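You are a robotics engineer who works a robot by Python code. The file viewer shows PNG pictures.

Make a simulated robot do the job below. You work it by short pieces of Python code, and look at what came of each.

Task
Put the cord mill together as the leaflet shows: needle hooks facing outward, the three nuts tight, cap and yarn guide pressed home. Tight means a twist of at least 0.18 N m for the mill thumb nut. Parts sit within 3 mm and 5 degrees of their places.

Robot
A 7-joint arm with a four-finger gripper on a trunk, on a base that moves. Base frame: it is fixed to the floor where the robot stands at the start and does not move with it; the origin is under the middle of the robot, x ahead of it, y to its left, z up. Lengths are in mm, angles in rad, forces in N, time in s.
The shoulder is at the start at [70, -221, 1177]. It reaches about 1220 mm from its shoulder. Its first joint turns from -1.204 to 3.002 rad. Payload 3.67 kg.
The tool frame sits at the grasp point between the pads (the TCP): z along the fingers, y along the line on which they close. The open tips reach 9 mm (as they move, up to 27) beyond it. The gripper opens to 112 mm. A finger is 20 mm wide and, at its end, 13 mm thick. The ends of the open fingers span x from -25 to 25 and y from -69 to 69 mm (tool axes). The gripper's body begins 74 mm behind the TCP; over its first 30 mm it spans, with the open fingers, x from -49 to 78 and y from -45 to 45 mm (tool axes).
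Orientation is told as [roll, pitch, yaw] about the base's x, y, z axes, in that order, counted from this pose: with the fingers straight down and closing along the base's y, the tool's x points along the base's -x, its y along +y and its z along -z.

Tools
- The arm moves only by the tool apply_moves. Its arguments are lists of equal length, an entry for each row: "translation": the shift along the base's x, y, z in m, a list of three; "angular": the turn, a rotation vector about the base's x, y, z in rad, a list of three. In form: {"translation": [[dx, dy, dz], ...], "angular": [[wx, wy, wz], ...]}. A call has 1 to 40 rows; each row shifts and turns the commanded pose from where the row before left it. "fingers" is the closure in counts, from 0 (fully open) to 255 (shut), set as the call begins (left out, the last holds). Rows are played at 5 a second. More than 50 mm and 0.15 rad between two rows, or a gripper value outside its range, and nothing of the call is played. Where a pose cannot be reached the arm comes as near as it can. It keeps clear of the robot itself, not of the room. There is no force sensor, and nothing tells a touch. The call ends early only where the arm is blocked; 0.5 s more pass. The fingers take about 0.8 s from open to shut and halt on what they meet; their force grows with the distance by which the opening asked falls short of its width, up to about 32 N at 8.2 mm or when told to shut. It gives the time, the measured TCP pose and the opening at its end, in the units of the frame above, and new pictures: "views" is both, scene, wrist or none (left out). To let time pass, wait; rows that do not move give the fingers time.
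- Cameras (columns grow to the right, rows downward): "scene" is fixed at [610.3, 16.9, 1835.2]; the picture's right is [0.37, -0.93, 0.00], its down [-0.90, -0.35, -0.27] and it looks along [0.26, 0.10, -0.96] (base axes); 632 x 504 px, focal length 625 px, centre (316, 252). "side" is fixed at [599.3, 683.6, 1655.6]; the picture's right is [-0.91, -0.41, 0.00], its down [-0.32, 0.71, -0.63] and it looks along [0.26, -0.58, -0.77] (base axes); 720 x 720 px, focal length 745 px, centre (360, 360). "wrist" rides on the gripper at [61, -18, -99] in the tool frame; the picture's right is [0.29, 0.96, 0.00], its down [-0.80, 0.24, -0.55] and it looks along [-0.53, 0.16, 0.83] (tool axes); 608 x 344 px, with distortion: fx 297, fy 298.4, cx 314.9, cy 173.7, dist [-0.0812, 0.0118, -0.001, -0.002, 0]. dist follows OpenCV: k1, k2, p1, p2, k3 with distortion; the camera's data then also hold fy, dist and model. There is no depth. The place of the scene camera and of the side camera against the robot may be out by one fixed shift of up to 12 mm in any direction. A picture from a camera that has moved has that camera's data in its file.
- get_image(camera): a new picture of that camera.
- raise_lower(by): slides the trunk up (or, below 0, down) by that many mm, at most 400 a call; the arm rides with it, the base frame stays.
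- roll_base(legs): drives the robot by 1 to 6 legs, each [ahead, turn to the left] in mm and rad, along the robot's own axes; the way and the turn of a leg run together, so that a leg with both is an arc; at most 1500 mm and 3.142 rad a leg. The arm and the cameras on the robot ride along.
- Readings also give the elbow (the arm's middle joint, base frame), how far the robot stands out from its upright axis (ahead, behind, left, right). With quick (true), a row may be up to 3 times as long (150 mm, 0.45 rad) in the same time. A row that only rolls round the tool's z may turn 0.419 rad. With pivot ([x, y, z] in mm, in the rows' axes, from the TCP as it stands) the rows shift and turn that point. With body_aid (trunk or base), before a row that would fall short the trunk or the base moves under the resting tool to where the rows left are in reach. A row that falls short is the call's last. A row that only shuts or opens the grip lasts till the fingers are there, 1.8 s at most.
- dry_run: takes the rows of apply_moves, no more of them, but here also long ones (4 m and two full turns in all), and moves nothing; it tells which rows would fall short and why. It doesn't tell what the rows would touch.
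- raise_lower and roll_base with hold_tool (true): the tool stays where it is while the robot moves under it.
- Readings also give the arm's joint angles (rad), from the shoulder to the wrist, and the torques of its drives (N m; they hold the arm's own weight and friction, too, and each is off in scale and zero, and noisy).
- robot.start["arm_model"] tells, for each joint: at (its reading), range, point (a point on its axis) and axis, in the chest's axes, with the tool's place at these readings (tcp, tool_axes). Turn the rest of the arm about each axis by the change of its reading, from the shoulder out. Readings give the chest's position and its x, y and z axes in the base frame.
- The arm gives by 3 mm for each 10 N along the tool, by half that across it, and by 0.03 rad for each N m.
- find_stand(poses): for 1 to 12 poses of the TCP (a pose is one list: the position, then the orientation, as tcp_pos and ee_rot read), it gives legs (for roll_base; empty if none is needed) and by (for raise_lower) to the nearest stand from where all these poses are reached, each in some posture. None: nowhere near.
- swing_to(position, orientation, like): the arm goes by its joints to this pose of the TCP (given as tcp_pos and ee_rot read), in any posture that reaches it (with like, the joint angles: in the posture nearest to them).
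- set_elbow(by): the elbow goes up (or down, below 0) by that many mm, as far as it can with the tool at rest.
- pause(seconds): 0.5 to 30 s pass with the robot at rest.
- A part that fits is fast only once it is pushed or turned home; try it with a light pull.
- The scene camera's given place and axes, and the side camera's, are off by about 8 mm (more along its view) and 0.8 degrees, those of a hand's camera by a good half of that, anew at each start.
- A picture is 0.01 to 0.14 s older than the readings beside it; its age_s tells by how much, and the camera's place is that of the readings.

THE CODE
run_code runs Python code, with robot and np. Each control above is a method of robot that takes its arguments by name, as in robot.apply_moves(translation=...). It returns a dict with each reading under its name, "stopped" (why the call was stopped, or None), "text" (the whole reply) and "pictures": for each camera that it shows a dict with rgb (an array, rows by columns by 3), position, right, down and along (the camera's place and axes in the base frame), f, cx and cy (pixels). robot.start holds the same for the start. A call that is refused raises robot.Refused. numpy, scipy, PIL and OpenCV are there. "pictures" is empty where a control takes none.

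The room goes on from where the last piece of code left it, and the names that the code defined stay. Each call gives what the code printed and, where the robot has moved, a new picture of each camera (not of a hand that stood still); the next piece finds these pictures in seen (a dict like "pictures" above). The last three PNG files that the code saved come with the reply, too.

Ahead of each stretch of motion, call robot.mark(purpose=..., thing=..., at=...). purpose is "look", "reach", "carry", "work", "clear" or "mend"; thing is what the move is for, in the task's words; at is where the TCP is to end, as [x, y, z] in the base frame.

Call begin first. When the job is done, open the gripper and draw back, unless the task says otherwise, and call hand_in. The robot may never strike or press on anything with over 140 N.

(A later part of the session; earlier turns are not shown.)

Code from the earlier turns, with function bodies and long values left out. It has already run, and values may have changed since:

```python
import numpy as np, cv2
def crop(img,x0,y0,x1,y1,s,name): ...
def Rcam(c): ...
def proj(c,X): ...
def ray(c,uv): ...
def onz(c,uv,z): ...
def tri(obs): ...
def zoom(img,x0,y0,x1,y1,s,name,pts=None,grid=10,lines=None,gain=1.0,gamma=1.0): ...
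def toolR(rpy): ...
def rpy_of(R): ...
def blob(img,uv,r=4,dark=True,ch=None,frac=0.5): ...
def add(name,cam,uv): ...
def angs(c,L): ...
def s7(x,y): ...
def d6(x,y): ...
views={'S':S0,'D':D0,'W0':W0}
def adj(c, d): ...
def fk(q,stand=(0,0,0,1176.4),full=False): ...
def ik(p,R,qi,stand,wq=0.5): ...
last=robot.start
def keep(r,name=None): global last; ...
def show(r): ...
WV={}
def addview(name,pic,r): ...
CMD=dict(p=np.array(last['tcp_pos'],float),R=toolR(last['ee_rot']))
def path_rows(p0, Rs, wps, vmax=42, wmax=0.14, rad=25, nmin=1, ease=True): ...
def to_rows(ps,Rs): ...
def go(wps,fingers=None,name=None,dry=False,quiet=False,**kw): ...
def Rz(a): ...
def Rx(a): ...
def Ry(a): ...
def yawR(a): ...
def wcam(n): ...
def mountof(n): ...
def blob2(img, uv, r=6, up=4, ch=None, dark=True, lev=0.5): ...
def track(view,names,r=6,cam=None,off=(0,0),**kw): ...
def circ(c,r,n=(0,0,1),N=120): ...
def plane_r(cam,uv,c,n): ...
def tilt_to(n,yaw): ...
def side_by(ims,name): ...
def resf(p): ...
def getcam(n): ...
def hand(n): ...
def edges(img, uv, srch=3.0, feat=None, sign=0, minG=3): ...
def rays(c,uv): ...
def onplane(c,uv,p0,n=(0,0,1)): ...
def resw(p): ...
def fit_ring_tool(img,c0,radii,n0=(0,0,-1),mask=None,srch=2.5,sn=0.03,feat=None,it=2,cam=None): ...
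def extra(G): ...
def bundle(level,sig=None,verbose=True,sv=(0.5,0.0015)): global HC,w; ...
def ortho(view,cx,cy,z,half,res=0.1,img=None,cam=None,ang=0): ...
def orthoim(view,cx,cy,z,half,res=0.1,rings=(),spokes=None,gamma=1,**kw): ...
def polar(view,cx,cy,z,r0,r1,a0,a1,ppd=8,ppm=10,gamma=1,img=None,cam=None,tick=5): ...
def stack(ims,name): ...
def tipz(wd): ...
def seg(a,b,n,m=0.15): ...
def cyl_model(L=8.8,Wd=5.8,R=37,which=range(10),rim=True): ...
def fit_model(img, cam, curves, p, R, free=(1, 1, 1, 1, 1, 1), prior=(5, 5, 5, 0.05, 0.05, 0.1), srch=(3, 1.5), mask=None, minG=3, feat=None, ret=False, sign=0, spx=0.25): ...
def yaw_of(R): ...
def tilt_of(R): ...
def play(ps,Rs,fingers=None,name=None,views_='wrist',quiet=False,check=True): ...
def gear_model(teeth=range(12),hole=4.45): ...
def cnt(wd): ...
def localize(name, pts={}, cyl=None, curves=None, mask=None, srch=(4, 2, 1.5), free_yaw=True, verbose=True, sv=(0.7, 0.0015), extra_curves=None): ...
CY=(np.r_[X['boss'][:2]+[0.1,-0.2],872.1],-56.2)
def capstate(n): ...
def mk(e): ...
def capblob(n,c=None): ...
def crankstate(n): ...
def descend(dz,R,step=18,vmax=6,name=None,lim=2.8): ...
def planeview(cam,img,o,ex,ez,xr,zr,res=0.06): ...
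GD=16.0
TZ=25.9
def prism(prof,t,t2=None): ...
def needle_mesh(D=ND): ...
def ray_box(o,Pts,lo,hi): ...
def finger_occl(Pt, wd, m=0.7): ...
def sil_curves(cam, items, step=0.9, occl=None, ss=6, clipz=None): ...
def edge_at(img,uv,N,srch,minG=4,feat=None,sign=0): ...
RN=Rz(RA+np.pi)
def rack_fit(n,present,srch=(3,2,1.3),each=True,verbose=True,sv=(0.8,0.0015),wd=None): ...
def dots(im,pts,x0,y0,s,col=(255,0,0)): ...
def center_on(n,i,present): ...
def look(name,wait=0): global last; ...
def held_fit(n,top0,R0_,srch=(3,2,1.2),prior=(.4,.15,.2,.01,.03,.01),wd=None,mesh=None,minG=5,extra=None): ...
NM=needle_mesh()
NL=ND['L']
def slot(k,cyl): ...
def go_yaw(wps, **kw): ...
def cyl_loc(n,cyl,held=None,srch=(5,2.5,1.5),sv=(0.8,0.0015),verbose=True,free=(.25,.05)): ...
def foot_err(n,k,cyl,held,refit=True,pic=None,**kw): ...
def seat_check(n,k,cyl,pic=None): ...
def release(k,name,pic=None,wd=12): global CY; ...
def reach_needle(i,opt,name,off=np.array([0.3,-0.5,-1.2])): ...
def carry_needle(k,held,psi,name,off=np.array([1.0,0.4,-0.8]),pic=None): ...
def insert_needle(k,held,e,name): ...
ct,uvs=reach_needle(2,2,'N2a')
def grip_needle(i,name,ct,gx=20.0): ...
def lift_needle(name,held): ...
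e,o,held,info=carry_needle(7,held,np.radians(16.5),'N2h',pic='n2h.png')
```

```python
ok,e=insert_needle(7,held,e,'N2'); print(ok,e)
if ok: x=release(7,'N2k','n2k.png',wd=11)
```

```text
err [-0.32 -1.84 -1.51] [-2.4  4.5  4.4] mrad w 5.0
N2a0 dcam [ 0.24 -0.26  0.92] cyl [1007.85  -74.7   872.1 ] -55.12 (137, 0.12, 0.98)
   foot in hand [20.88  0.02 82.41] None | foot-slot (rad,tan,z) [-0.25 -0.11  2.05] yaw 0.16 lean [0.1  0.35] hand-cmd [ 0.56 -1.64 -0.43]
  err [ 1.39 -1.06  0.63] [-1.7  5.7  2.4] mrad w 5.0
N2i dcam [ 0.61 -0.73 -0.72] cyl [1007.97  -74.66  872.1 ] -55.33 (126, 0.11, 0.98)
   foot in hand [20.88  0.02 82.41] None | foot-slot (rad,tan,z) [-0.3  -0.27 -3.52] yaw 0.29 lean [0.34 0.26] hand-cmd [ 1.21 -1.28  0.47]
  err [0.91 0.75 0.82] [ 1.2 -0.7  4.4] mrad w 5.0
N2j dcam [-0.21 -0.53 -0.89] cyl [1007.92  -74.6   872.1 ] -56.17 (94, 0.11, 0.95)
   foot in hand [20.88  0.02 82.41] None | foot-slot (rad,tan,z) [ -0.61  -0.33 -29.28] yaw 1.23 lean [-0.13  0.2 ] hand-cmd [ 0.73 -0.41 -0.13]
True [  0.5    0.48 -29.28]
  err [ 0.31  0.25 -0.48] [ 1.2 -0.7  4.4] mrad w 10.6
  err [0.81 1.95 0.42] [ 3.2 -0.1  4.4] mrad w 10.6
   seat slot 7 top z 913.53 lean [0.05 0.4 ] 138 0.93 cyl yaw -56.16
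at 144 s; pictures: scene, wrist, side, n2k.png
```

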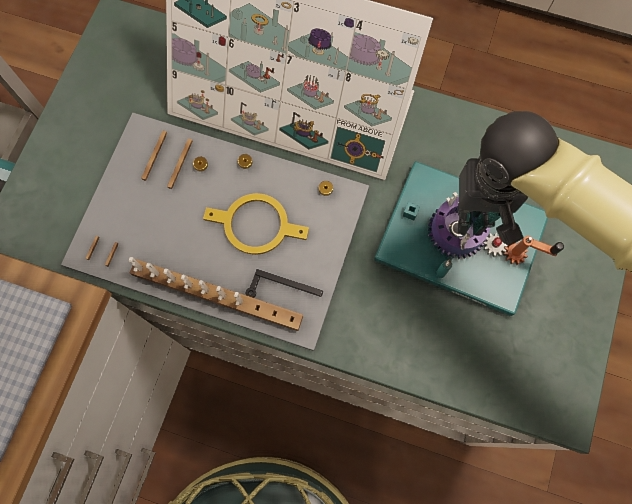

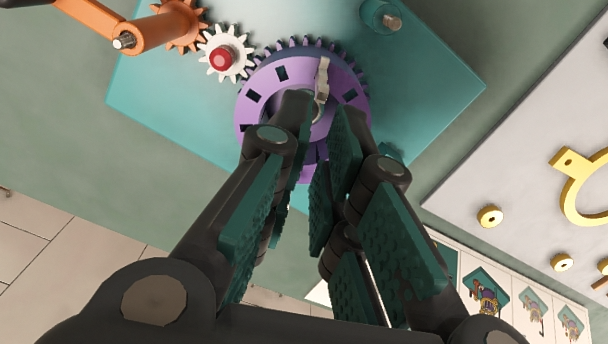

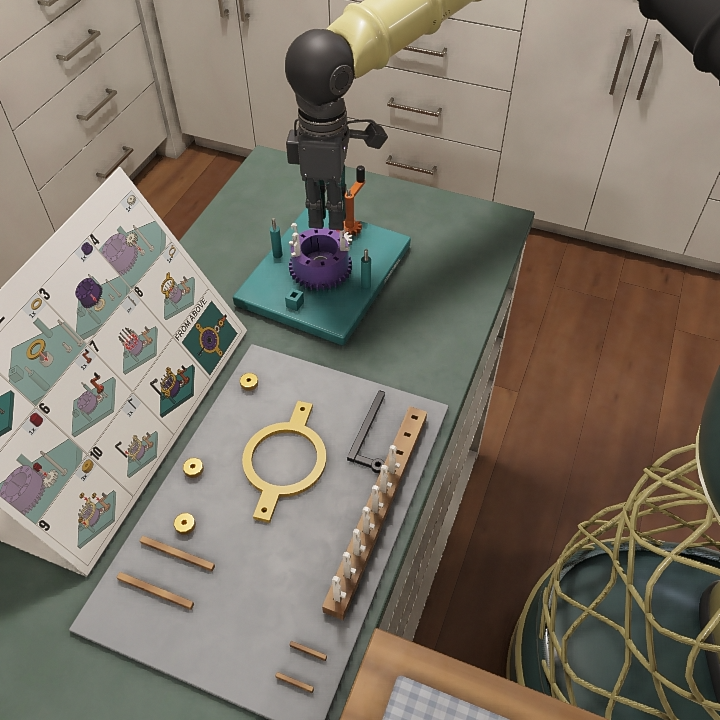

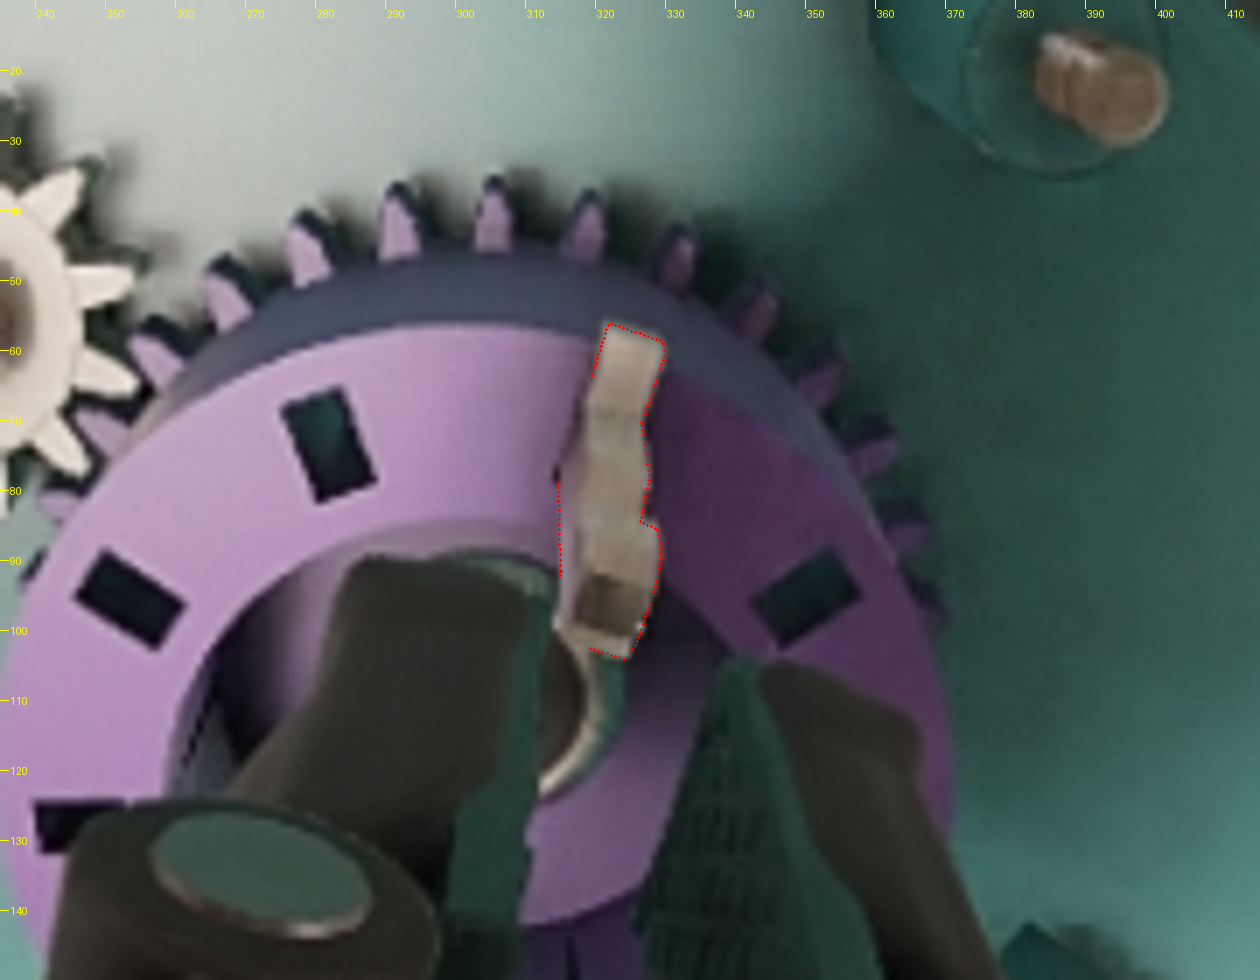

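```python
def fetch(i,opt):
    ct,uvs=reach_needle(i,opt,'N%da'%i)
    dots(zoom(views['N%da'%i]['rgb'],235,10,415,150,7,None,grid=10),uvs,235,10,7).save('arr.png')
    if abs(ct[1])>3 or abs(ct[0]-20)>4 or abs(ct[2]-10)>4: raise RuntimeError('off: %s'%ct)
    held=grip_needle(i,'N%d'%i,ct); return lift_needle('N%dl'%i,held)
held,info=fetch(3,2)
if info[2]>0.8: e,o,held,info=carry_needle(5,held,np.radians(-56),'N3h',pic='nh.png')
```

```text
err [-0.18  0.11 -0.3 ] [ 3.  -0.9  3.4] mrad w 15.9
N3a dcam [-0.44 -0.37 -0.47] [-0.3  -0.99  1.28] n 917 bias -0.1 inl 0.83 leans {3: [0.1, 0.2], 4: [-0.2, -0.0], 5: [0.1, 0.0], 6: [0.0, -0.0], 7: [-0.1, 0.0], 8: [0.1, 0.0], 9: [0.1, 0.0]}
   needle in tool [19.82 -0.08 10.6 ] hand-cmd [ 1.17 -0.08 -0.45]
  err [ 0.12  0.01 -0.4 ] [ 4.1 -2.8  6.4] mrad w 5.2
N3g dcam [-0.46 -0.34 -0.49] [-0.46 -1.01  1.08] n 875 bias -0.11 inl 0.85 leans {3: [-0.0, 0.5], 4: [-0.1, -0.1], 5: [0.1, 0.0], 6: [-0.0, -0.1], 7: [-0.1, 0.1], 8: [0.0, 0.0], 9: [0.1, 0.0]}
   needle in tool [20.18  0.43 10.52] hand-cmd [ 1.43 -0.27 -0.55]
  err [ 2.02 -0.09 -0.4 ] [ 4.  -0.8  5.4] mrad w 5.2
   held [20.13  0.4  10.47] foot [20.61 -0.22 81.96] (196, -0.01, 0.88)
  err [ 0.81 -0.75  0.54] [-1.1 -1.9  1.5] mrad w 5.2
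N3h dcam [-0.41  1.01  0.06] cyl [1007.82  -74.58  872.1 ] -56.26 (101, 0.1, 0.96)
   foot in hand [20.69 -0.08 81.97] (185, -0.0, 0.91) | foot-slot (rad,tan,z) [-0.57  0.51  2.8 ] yaw 0.06 lean [ 0.57 -0.09] hand-cmd [ 0.85 -0.27 -0.58]
at 151 s; pictures: scene, wrist, side, arr.png, held.png, nh.png
```

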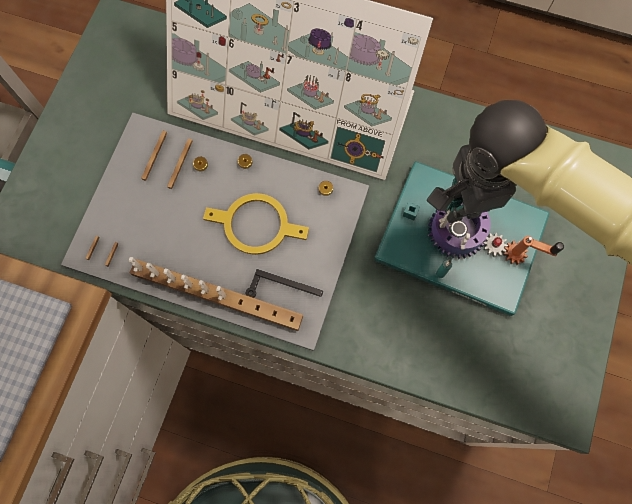

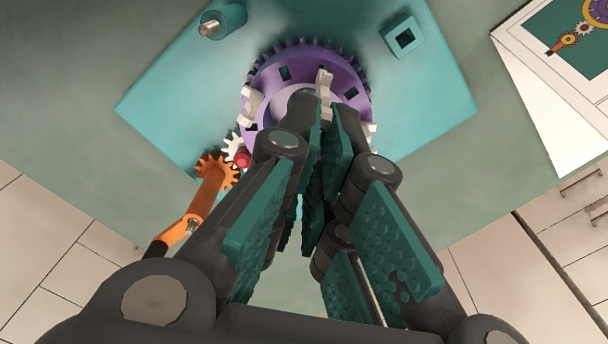

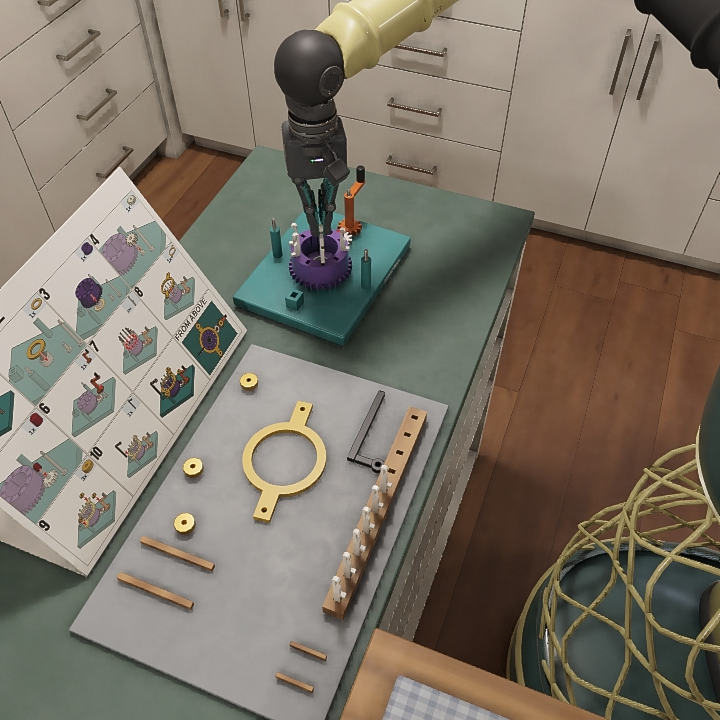

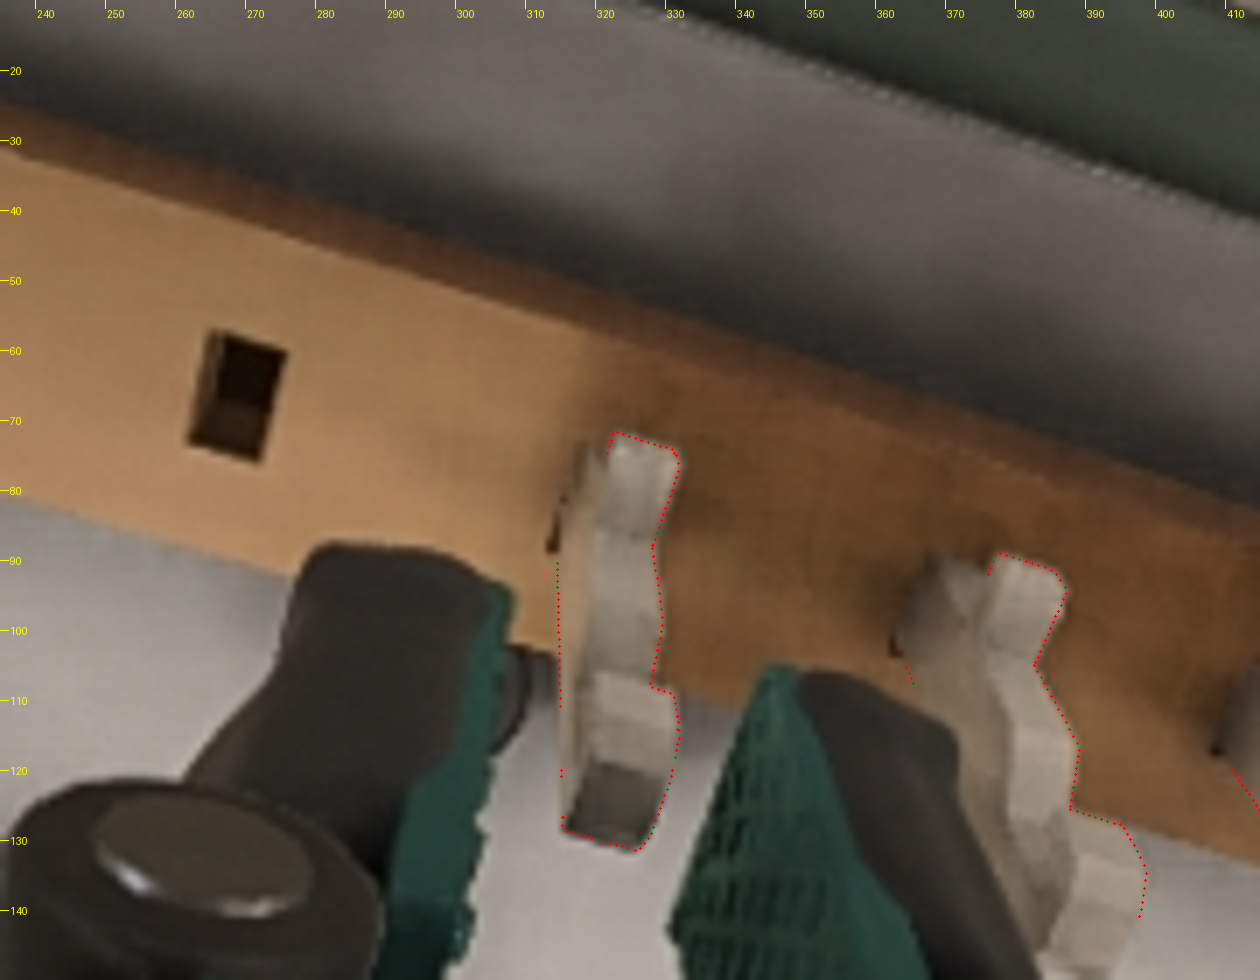

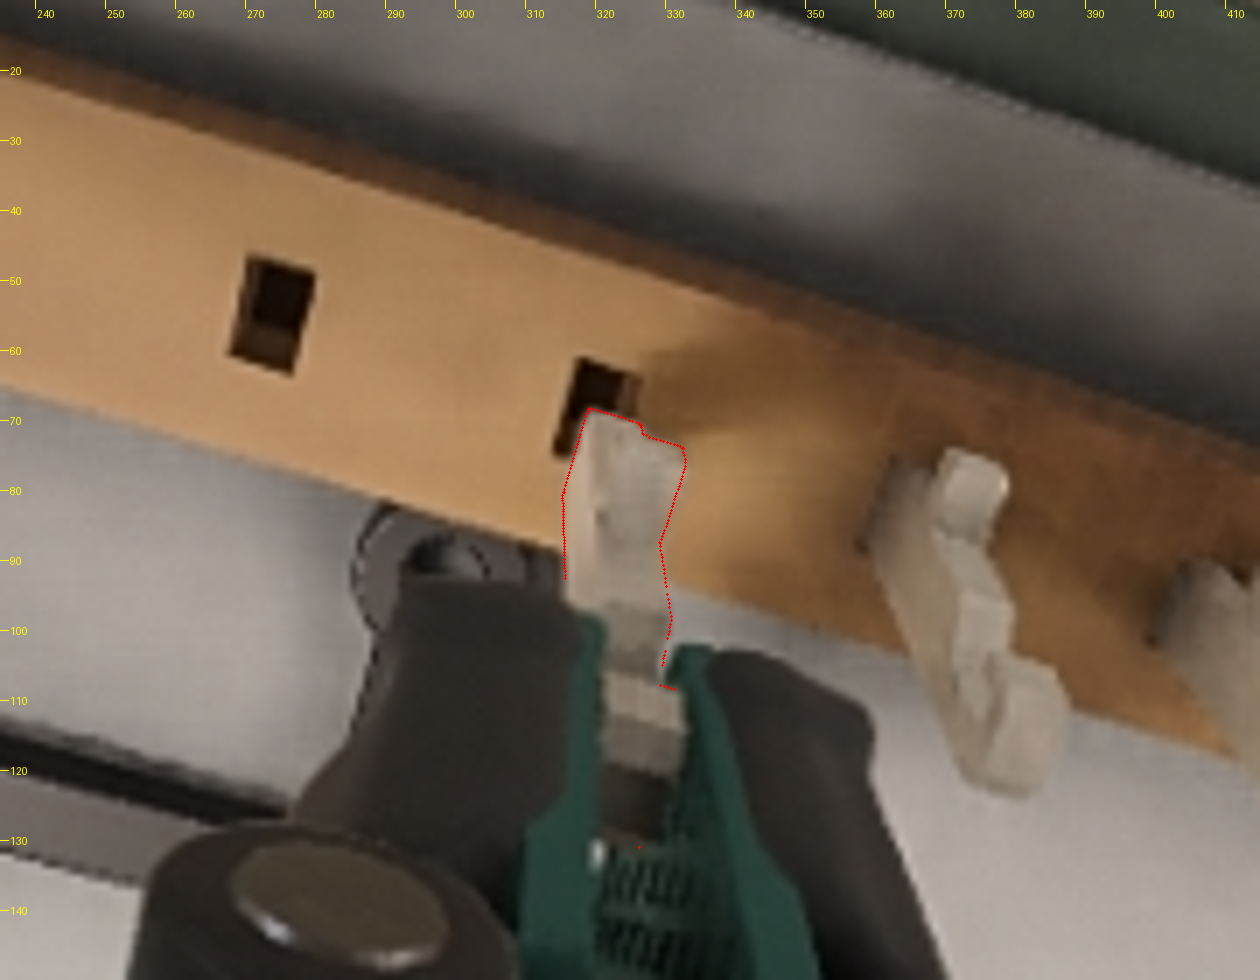

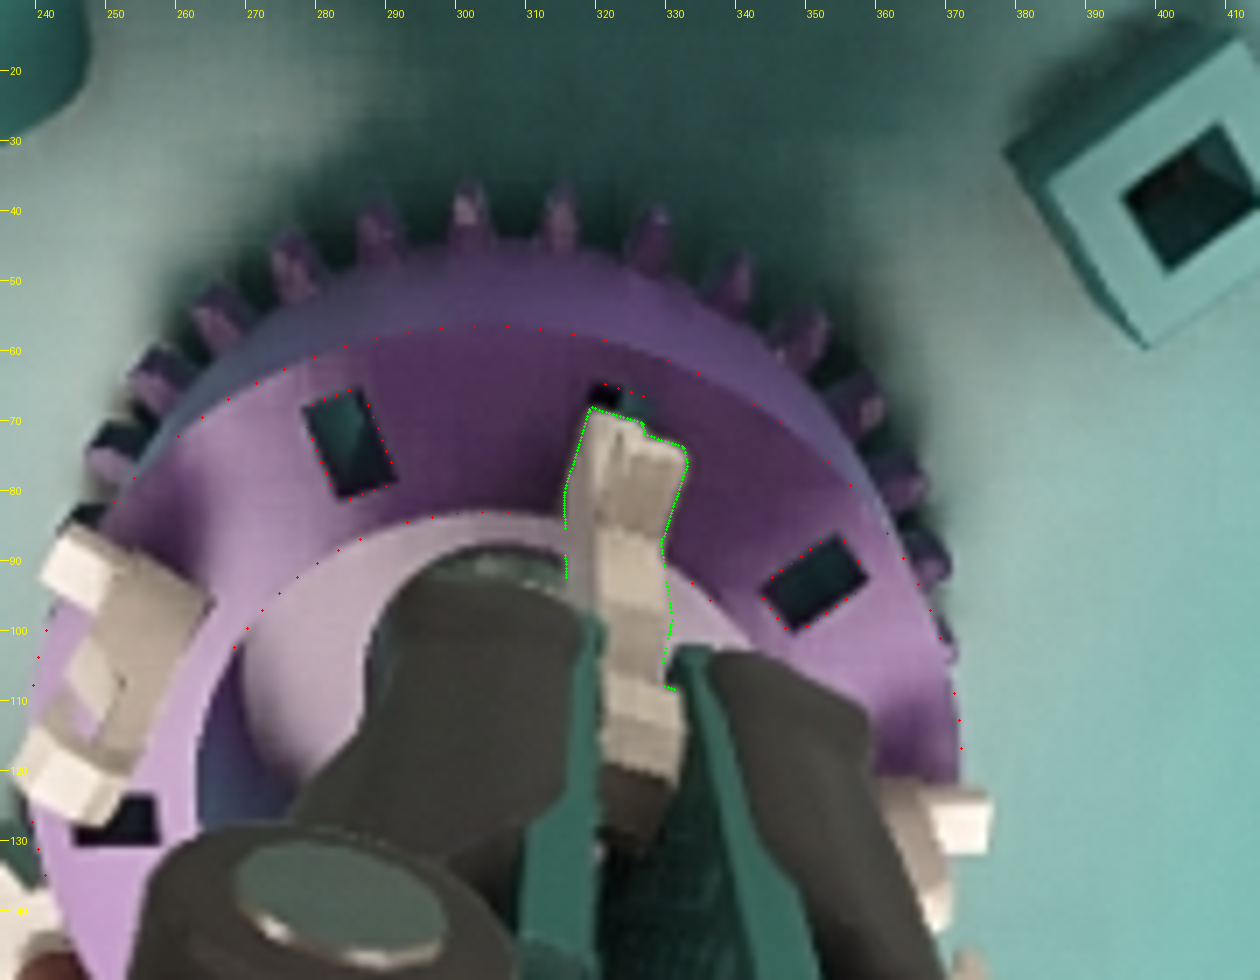

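```python
seat_check('N3h',3,CY); seat_check('N3h',7,CY)
ok,e=insert_needle(5,held,e,'N3'); print(ok,e)
if ok: x=release(5,'N3k','nk.png',wd=11)
for P_,E_ in NM: print(P_.min(0),P_.max(0))
```

```text
seat slot 3 top z 914.68 lean [-0.07 -0.38] 19 0.95 cyl yaw -56.25
   seat slot 7 top z 913.7 lean [-0.25 -0.29] 205 0.86 cyl yaw -56.25
  err [-0.49  1.    0.04] [-1.1 -1.9  1.5] mrad w 5.2
N3i dcam [ 0.1  -0.08  0.46] cyl [1007.84  -74.66  872.1 ] -56.37 (81, 0.1, 0.98)
   foot in hand [20.69 -0.08 81.97] None | foot-slot (rad,tan,z) [ 0.78  0.48 -3.72] yaw 0.18 lean [ 0.43 -0.05] hand-cmd [-0.11  0.14  0.24]
  err [ 1.41 -0.07 -0.09] [-1.1 -1.9  1.5] mrad w 5.2
N3j dcam [-0.99  0.39 -0.05] cyl [1007.9   -74.57  872.1 ] -56.93 (56, 0.1, 0.93)
   foot in hand [20.69 -0.08 81.97] None | foot-slot (rad,tan,z) [  0.13  -0.23 -28.6 ] yaw 0.71 lean [ 0.54 -0.01] hand-cmd [0.86 0.56 0.13]
True [  0.12   0.24 -28.6 ]
  err [ 1.91 -0.17  0.01] [-1.1 -1.9  1.5] mrad w 10.8
  err [0.91 0.53 1.81] [-1.1 -1.9  1.5] mrad w 10.8
   seat slot 5 top z 915.41 lean [-0.01  0.56] 129 0.86 cyl yaw -56.82
[-3.85 -2.35 -3.3 ] [3.85 2.35 0.  ]
[ 1.85 -2.35 -8.3 ] [ 3.85  2.35 -3.3 ]
[ -3.85  -2.35 -16.3 ] [-0.7   2.35 -3.3 ]
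[ -3.85  -2.35 -69.5 ] [  3.85   2.35 -16.3 ]
[  3.85  -2.35 -41.  ] [  9.85   2.35 -36.5 ]
[ -3.85  -2.35 -71.5 ] [  3.85   2.35 -69.5 ]
at 155 s; pictures: scene, wrist, side, nk.png
```

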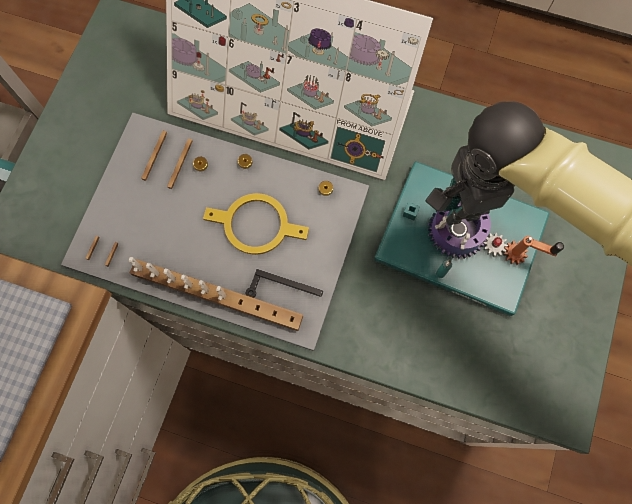

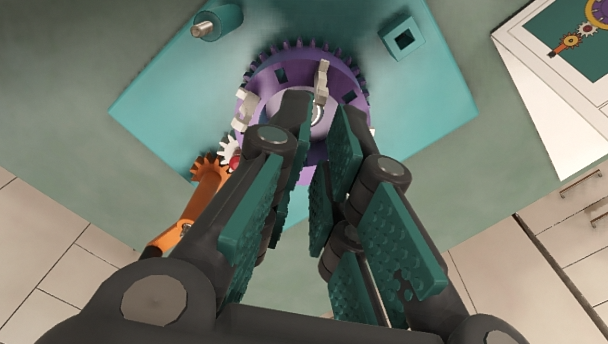

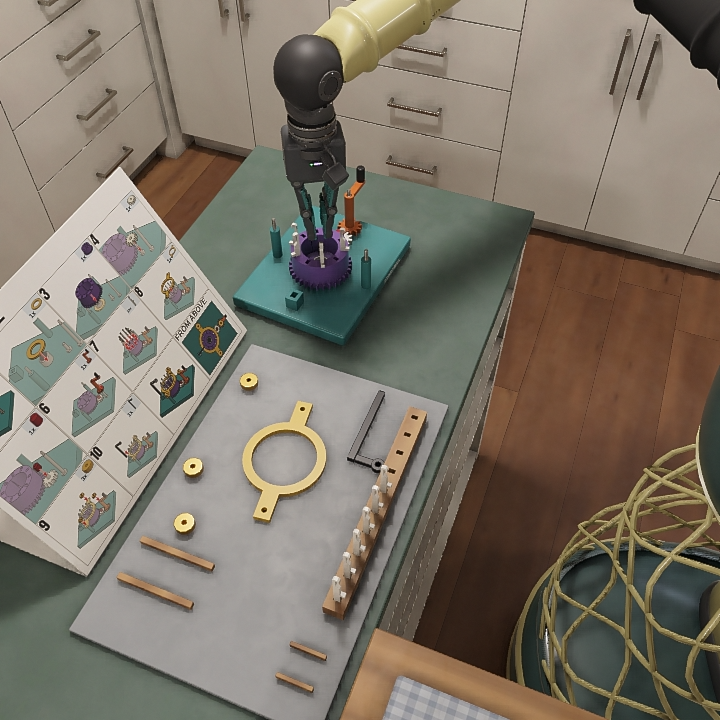

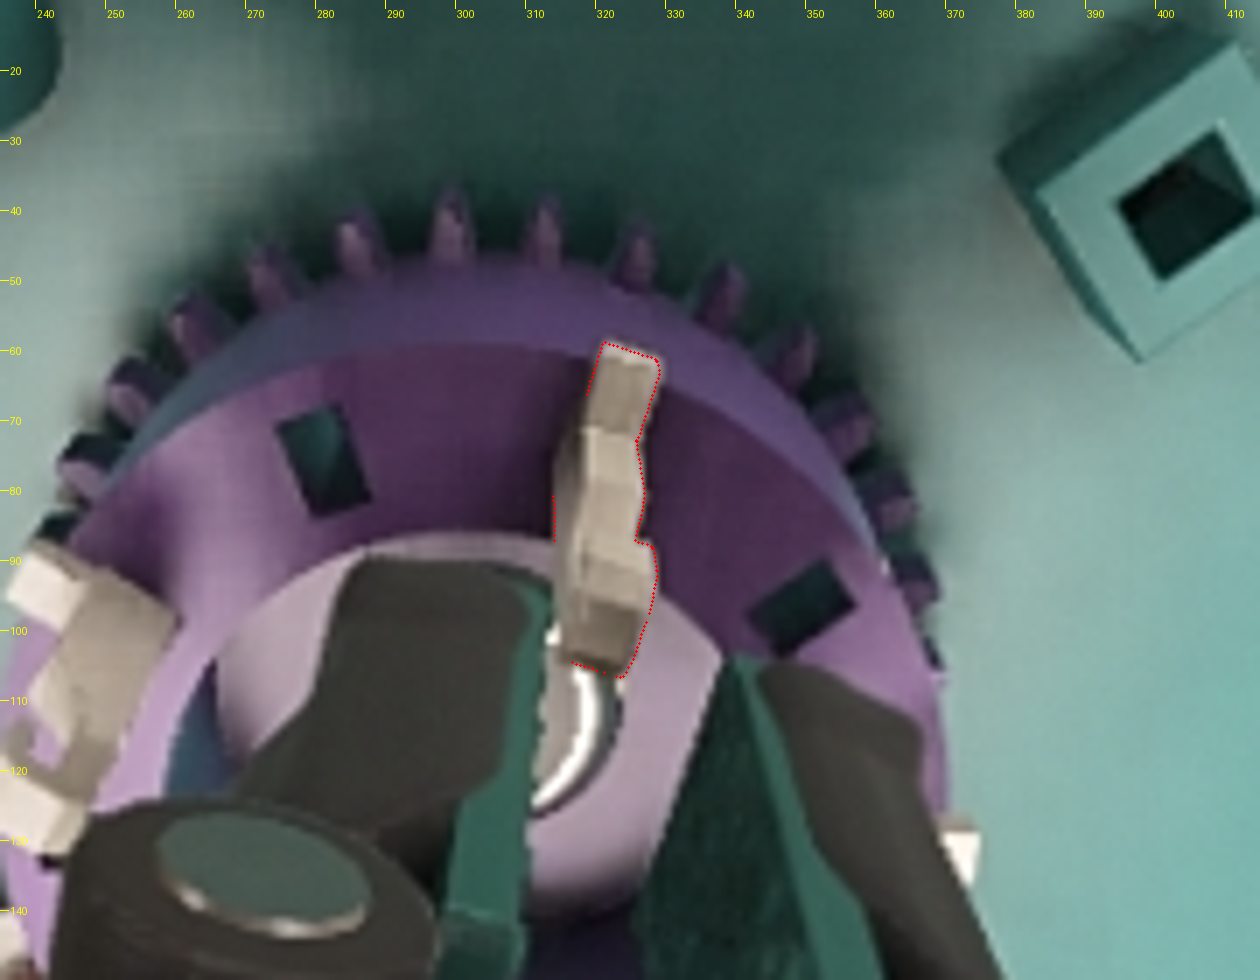

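```python
held,info=fetch(4,1)
if info[2]>0.8: e,o,held,info=carry_needle(1,held,np.radians(-20.5),'N4h',pic='nh.png')
```

```text
err [ 0.78  2.19 -0.4 ] [-2.2  3.9  3. ] mrad w 16.1
N4a dcam [-0.44 -0.89  0.72] [0.33 1.19 1.43] n 881 bias -0.18 inl 0.9 leans {4: [-0.3, -0.0], 5: [0.0, 0.2], 6: [-0.1, 0.1], 7: [-0.1, 0.1], 8: [-0.2, 0.2], 9: [0.0, -0.1]}
   needle in tool [16.1   2.77  9.68] hand-cmd [ 2.86  2.33 -1.31]
  err [ 1.85  1.94 -1.3 ] [-0.2  4.   5. ] mrad w 16.1
N4c0 dcam [-0.39 -0.33  0.59] [0.47 1.27 1.6 ] n 848 bias -0.11 inl 0.89 leans {4: [-0.1, -0.0], 5: [-0.0, 0.2], 6: [-0.2, 0.2], 7: [-0.1, 0.2], 8: [-0.1, 0.2], 9: [0.0, -0.1]}
   needle in tool [20.54 -0.37 10.31] hand-cmd [ 2.49  1.91 -0.67]
  err [ 1.86  2.06 -1.3 ] [-0.2  4.   5. ] mrad w 5.3
N4g dcam [-0.41 -0.3   0.67] [0.71 1.74 1.74] n 849 bias -0.12 inl 0.9 leans {4: [-0.1, 0.0], 5: [-0.3, 0.2], 6: [-0.2, 0.2], 7: [-0.1, 0.2], 8: [-0.1, 0.2], 9: [0.0, -0.2]}
   needle in tool [20.63  0.1  10.16] hand-cmd [ 2.38  2.02 -0.81]
  err [ 1.26  0.06 -0.1 ] [-0.2  4.   5. ] mrad w 5.3
   held [20.43  0.33 10.06] foot [21.16 -0.7  81.55] (179, -0.1, 0.97)
  err [ 1.85  2.73 -0.45] [3.3 3.1 2. ] mrad w 5.3
N4h dcam [-0.51 -1.01 -1.44] cyl [1008.02  -74.63  872.1 ] -56.91 (137, 0.1, 1.0)
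   foot in hand [21.16 -0.34 81.54] (170, -0.03, 0.95) | foot-slot (rad,tan,z) [0.51 2.19 3.84] yaw 0.25 lean [0.89 0.15] hand-cmd [2.5  1.69 0.36]
at 167 s; pictures: scene, wrist, side, arr.png, held.png, nh.png
```

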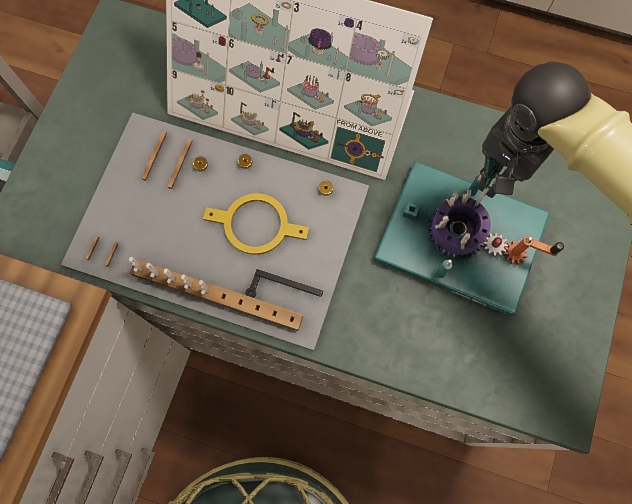

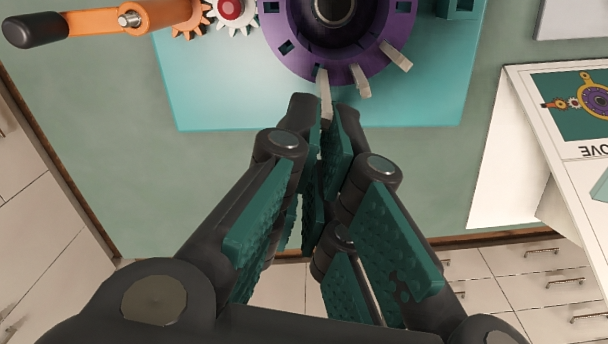

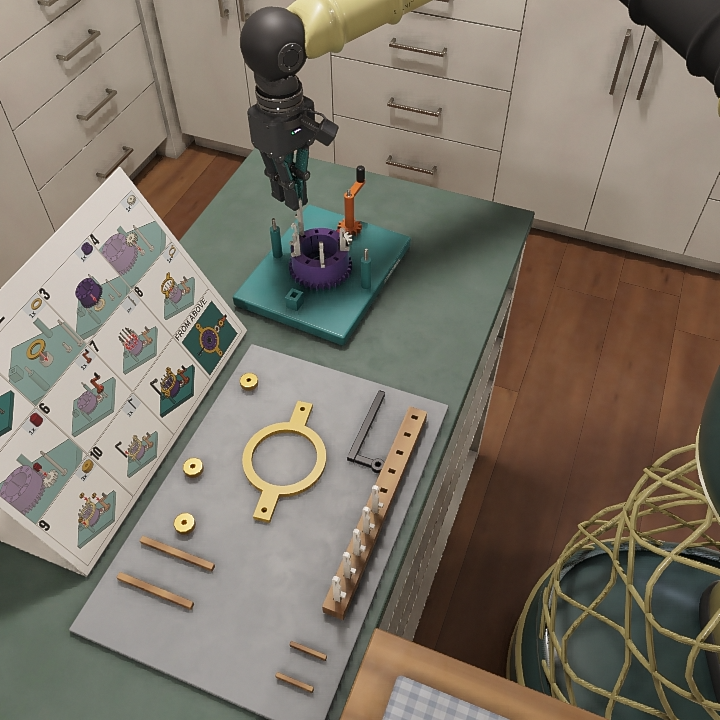

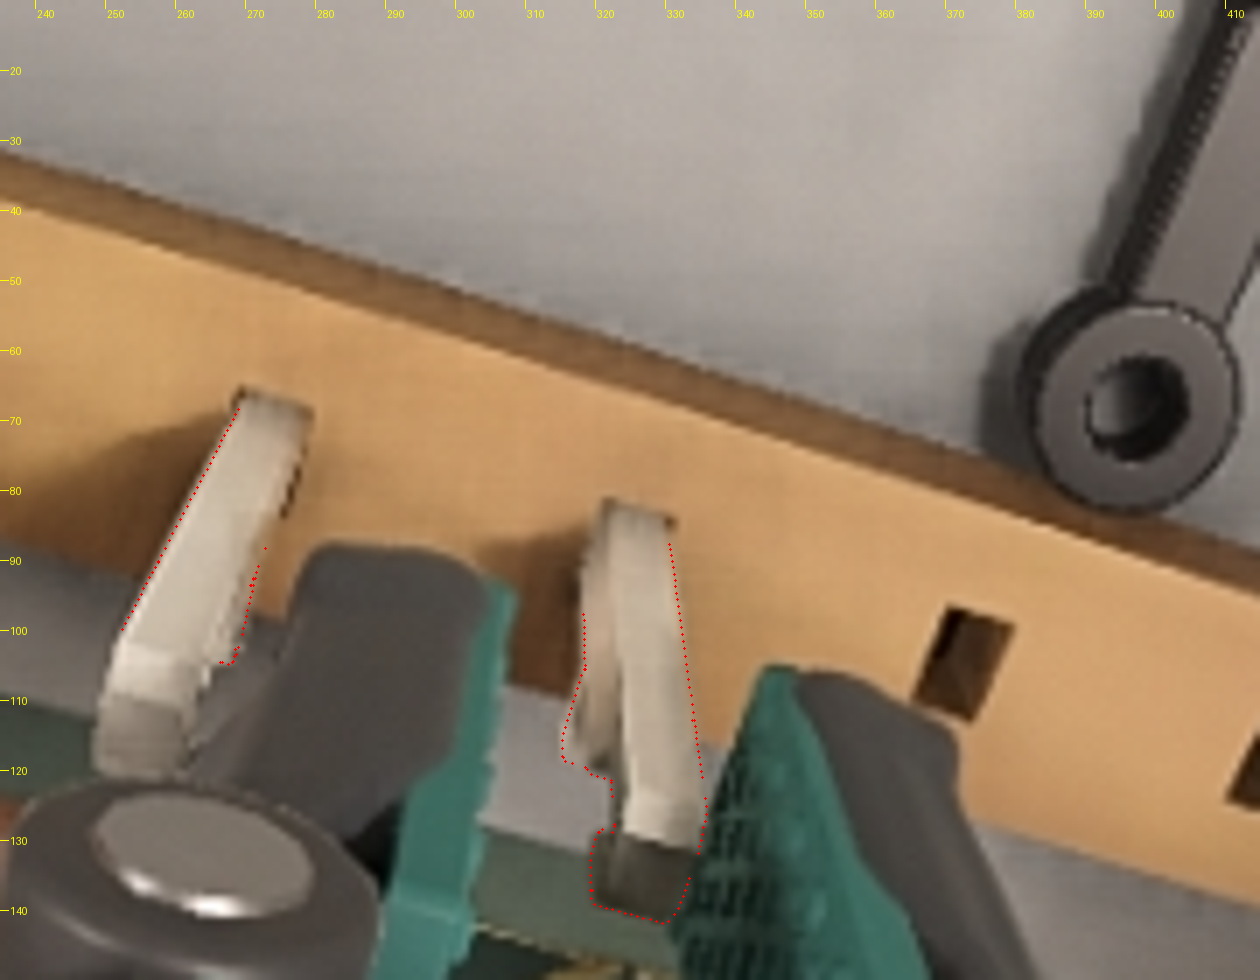

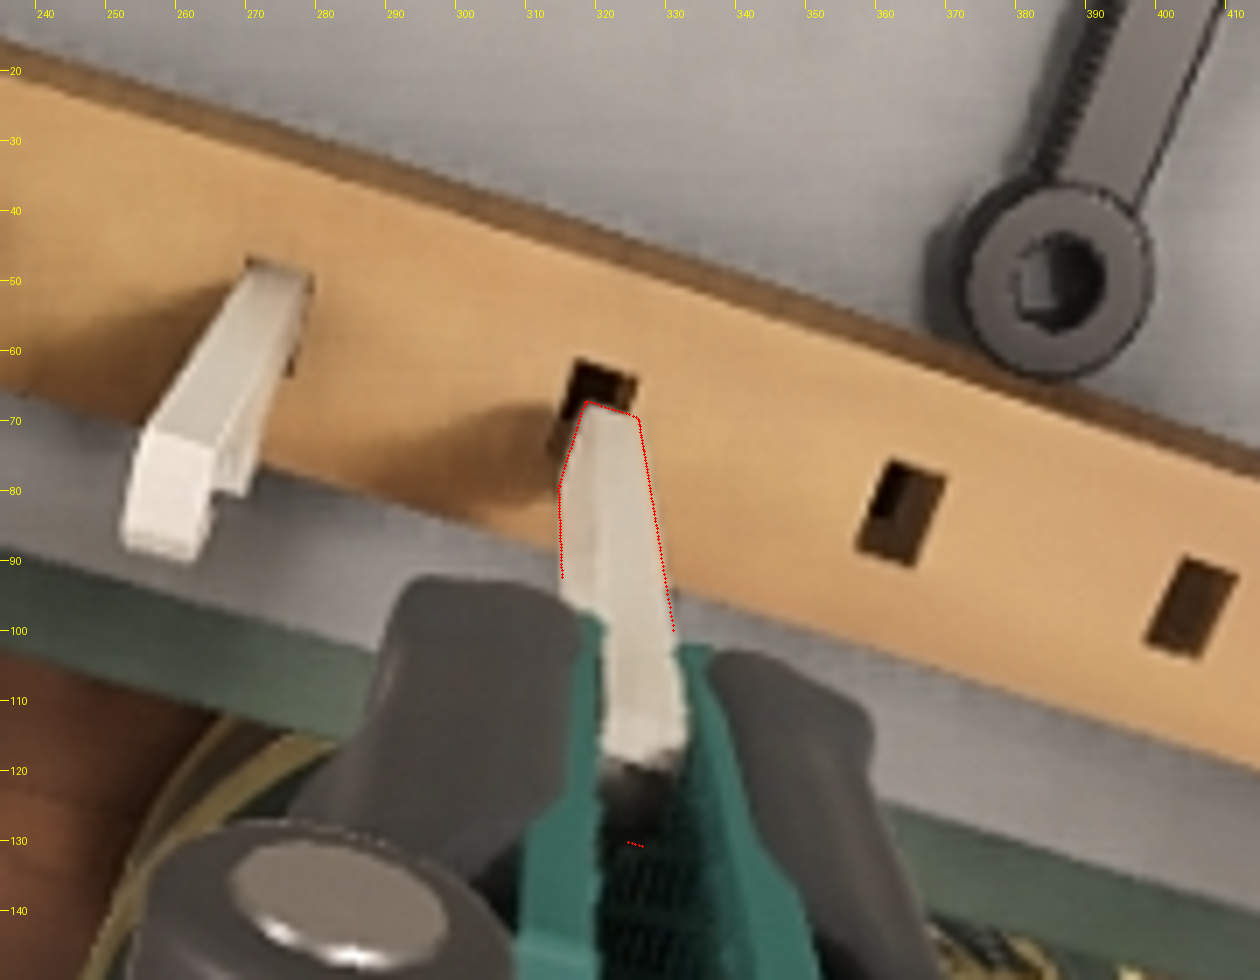

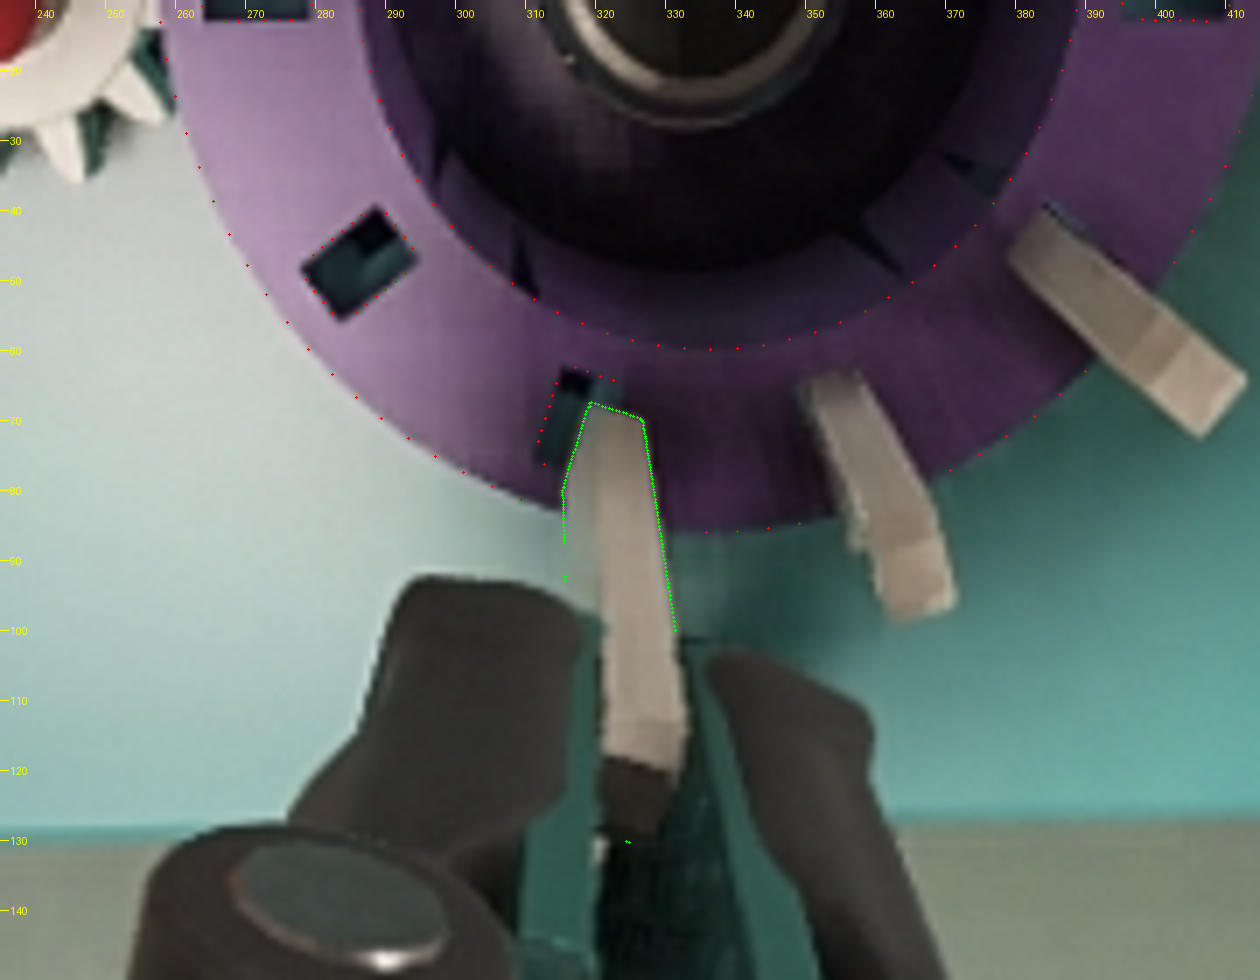

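```python
ok,e=insert_needle(1,held,e,'N4'); print(ok,e)
if ok: x=release(1,'N4k','nk.png',wd=9.0)
for n in WV:
    if n.startswith('N') and n[-1] in 'ah' and 'cmd' in WV[n]: print(n,hand(n)[0]-WV[n]['cmd'][0],round(yaw_of(WV[n]['cmd'][1])))
```

```text
err [2.51 1.2  0.65] [5.1 2.4 2. ] mrad w 5.3
N4a0 dcam [-0.78  0.53 -1.  ] cyl [1007.87  -74.59  872.1 ] -56.64 (141, 0.1, 0.99)
   foot in hand [21.16 -0.34 81.54] None | foot-slot (rad,tan,z) [ 0.25 -0.91  2.73] yaw -0.01 lean [0.87 0.16] hand-cmd [2.31 0.98 0.26]
  err [2.52 1.06 1.38] [3.3 3.1 2. ] mrad w 5.3
N4i dcam [-0.21  0.45 -1.28] cyl [1007.89  -74.65  872.1 ] -56.26 (143, 0.1, 0.99)
   foot in hand [21.16 -0.34 81.54] None | foot-slot (rad,tan,z) [ 0.01 -0.26 -4.28] yaw -0.31 lean [0.87 0.16] hand-cmd [2.34 0.92 0.48]
  err [1.07 1.72 0.1 ] [5.1 2.4 2. ] mrad w 5.3
N4j dcam [-0.3  -0.27 -1.3 ] cyl [1007.95  -74.64  872.1 ] -56.14 (132, 0.1, 0.98)
   foot in hand [21.16 -0.34 81.54] None | foot-slot (rad,tan,z) [ -0.25  -0.68 -28.37] yaw -0.42 lean [0.9  0.09] hand-cmd [2.03 0.45 0.59]
True [ -0.47  -0.55 -28.37]
  err [0.67 1.72 0.4 ] [0.1 3.2 0.1] mrad w 8.0
  err [2.07 1.32 1.9 ] [0.1 3.2 0.1] mrad w 8.0
   seat slot 1 top z 913.22 lean [ 0.43 -0.32] 91 0.84 cyl yaw -56.3
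N0a [-1.21  0.84 -2.21] -177
N0h [ 1.83  0.45 -0.46] 52
N1a [-0.36  0.68 -0.54] 3
N1h [ 0.79 -0.51  0.83] -164
N2a [ 1.42  0.56 -0.83] -177
N2h [ 0.36 -1.75 -0.27] -163
N3a [ 1.17 -0.08 -0.45] -177
N3h [ 0.85 -0.27 -0.57] 124
N4a [ 2.86  2.33 -1.31] 3
N4h [2.5  1.69 0.36] 160
at 172 s; pictures: scene, wrist, side, nk.png
```

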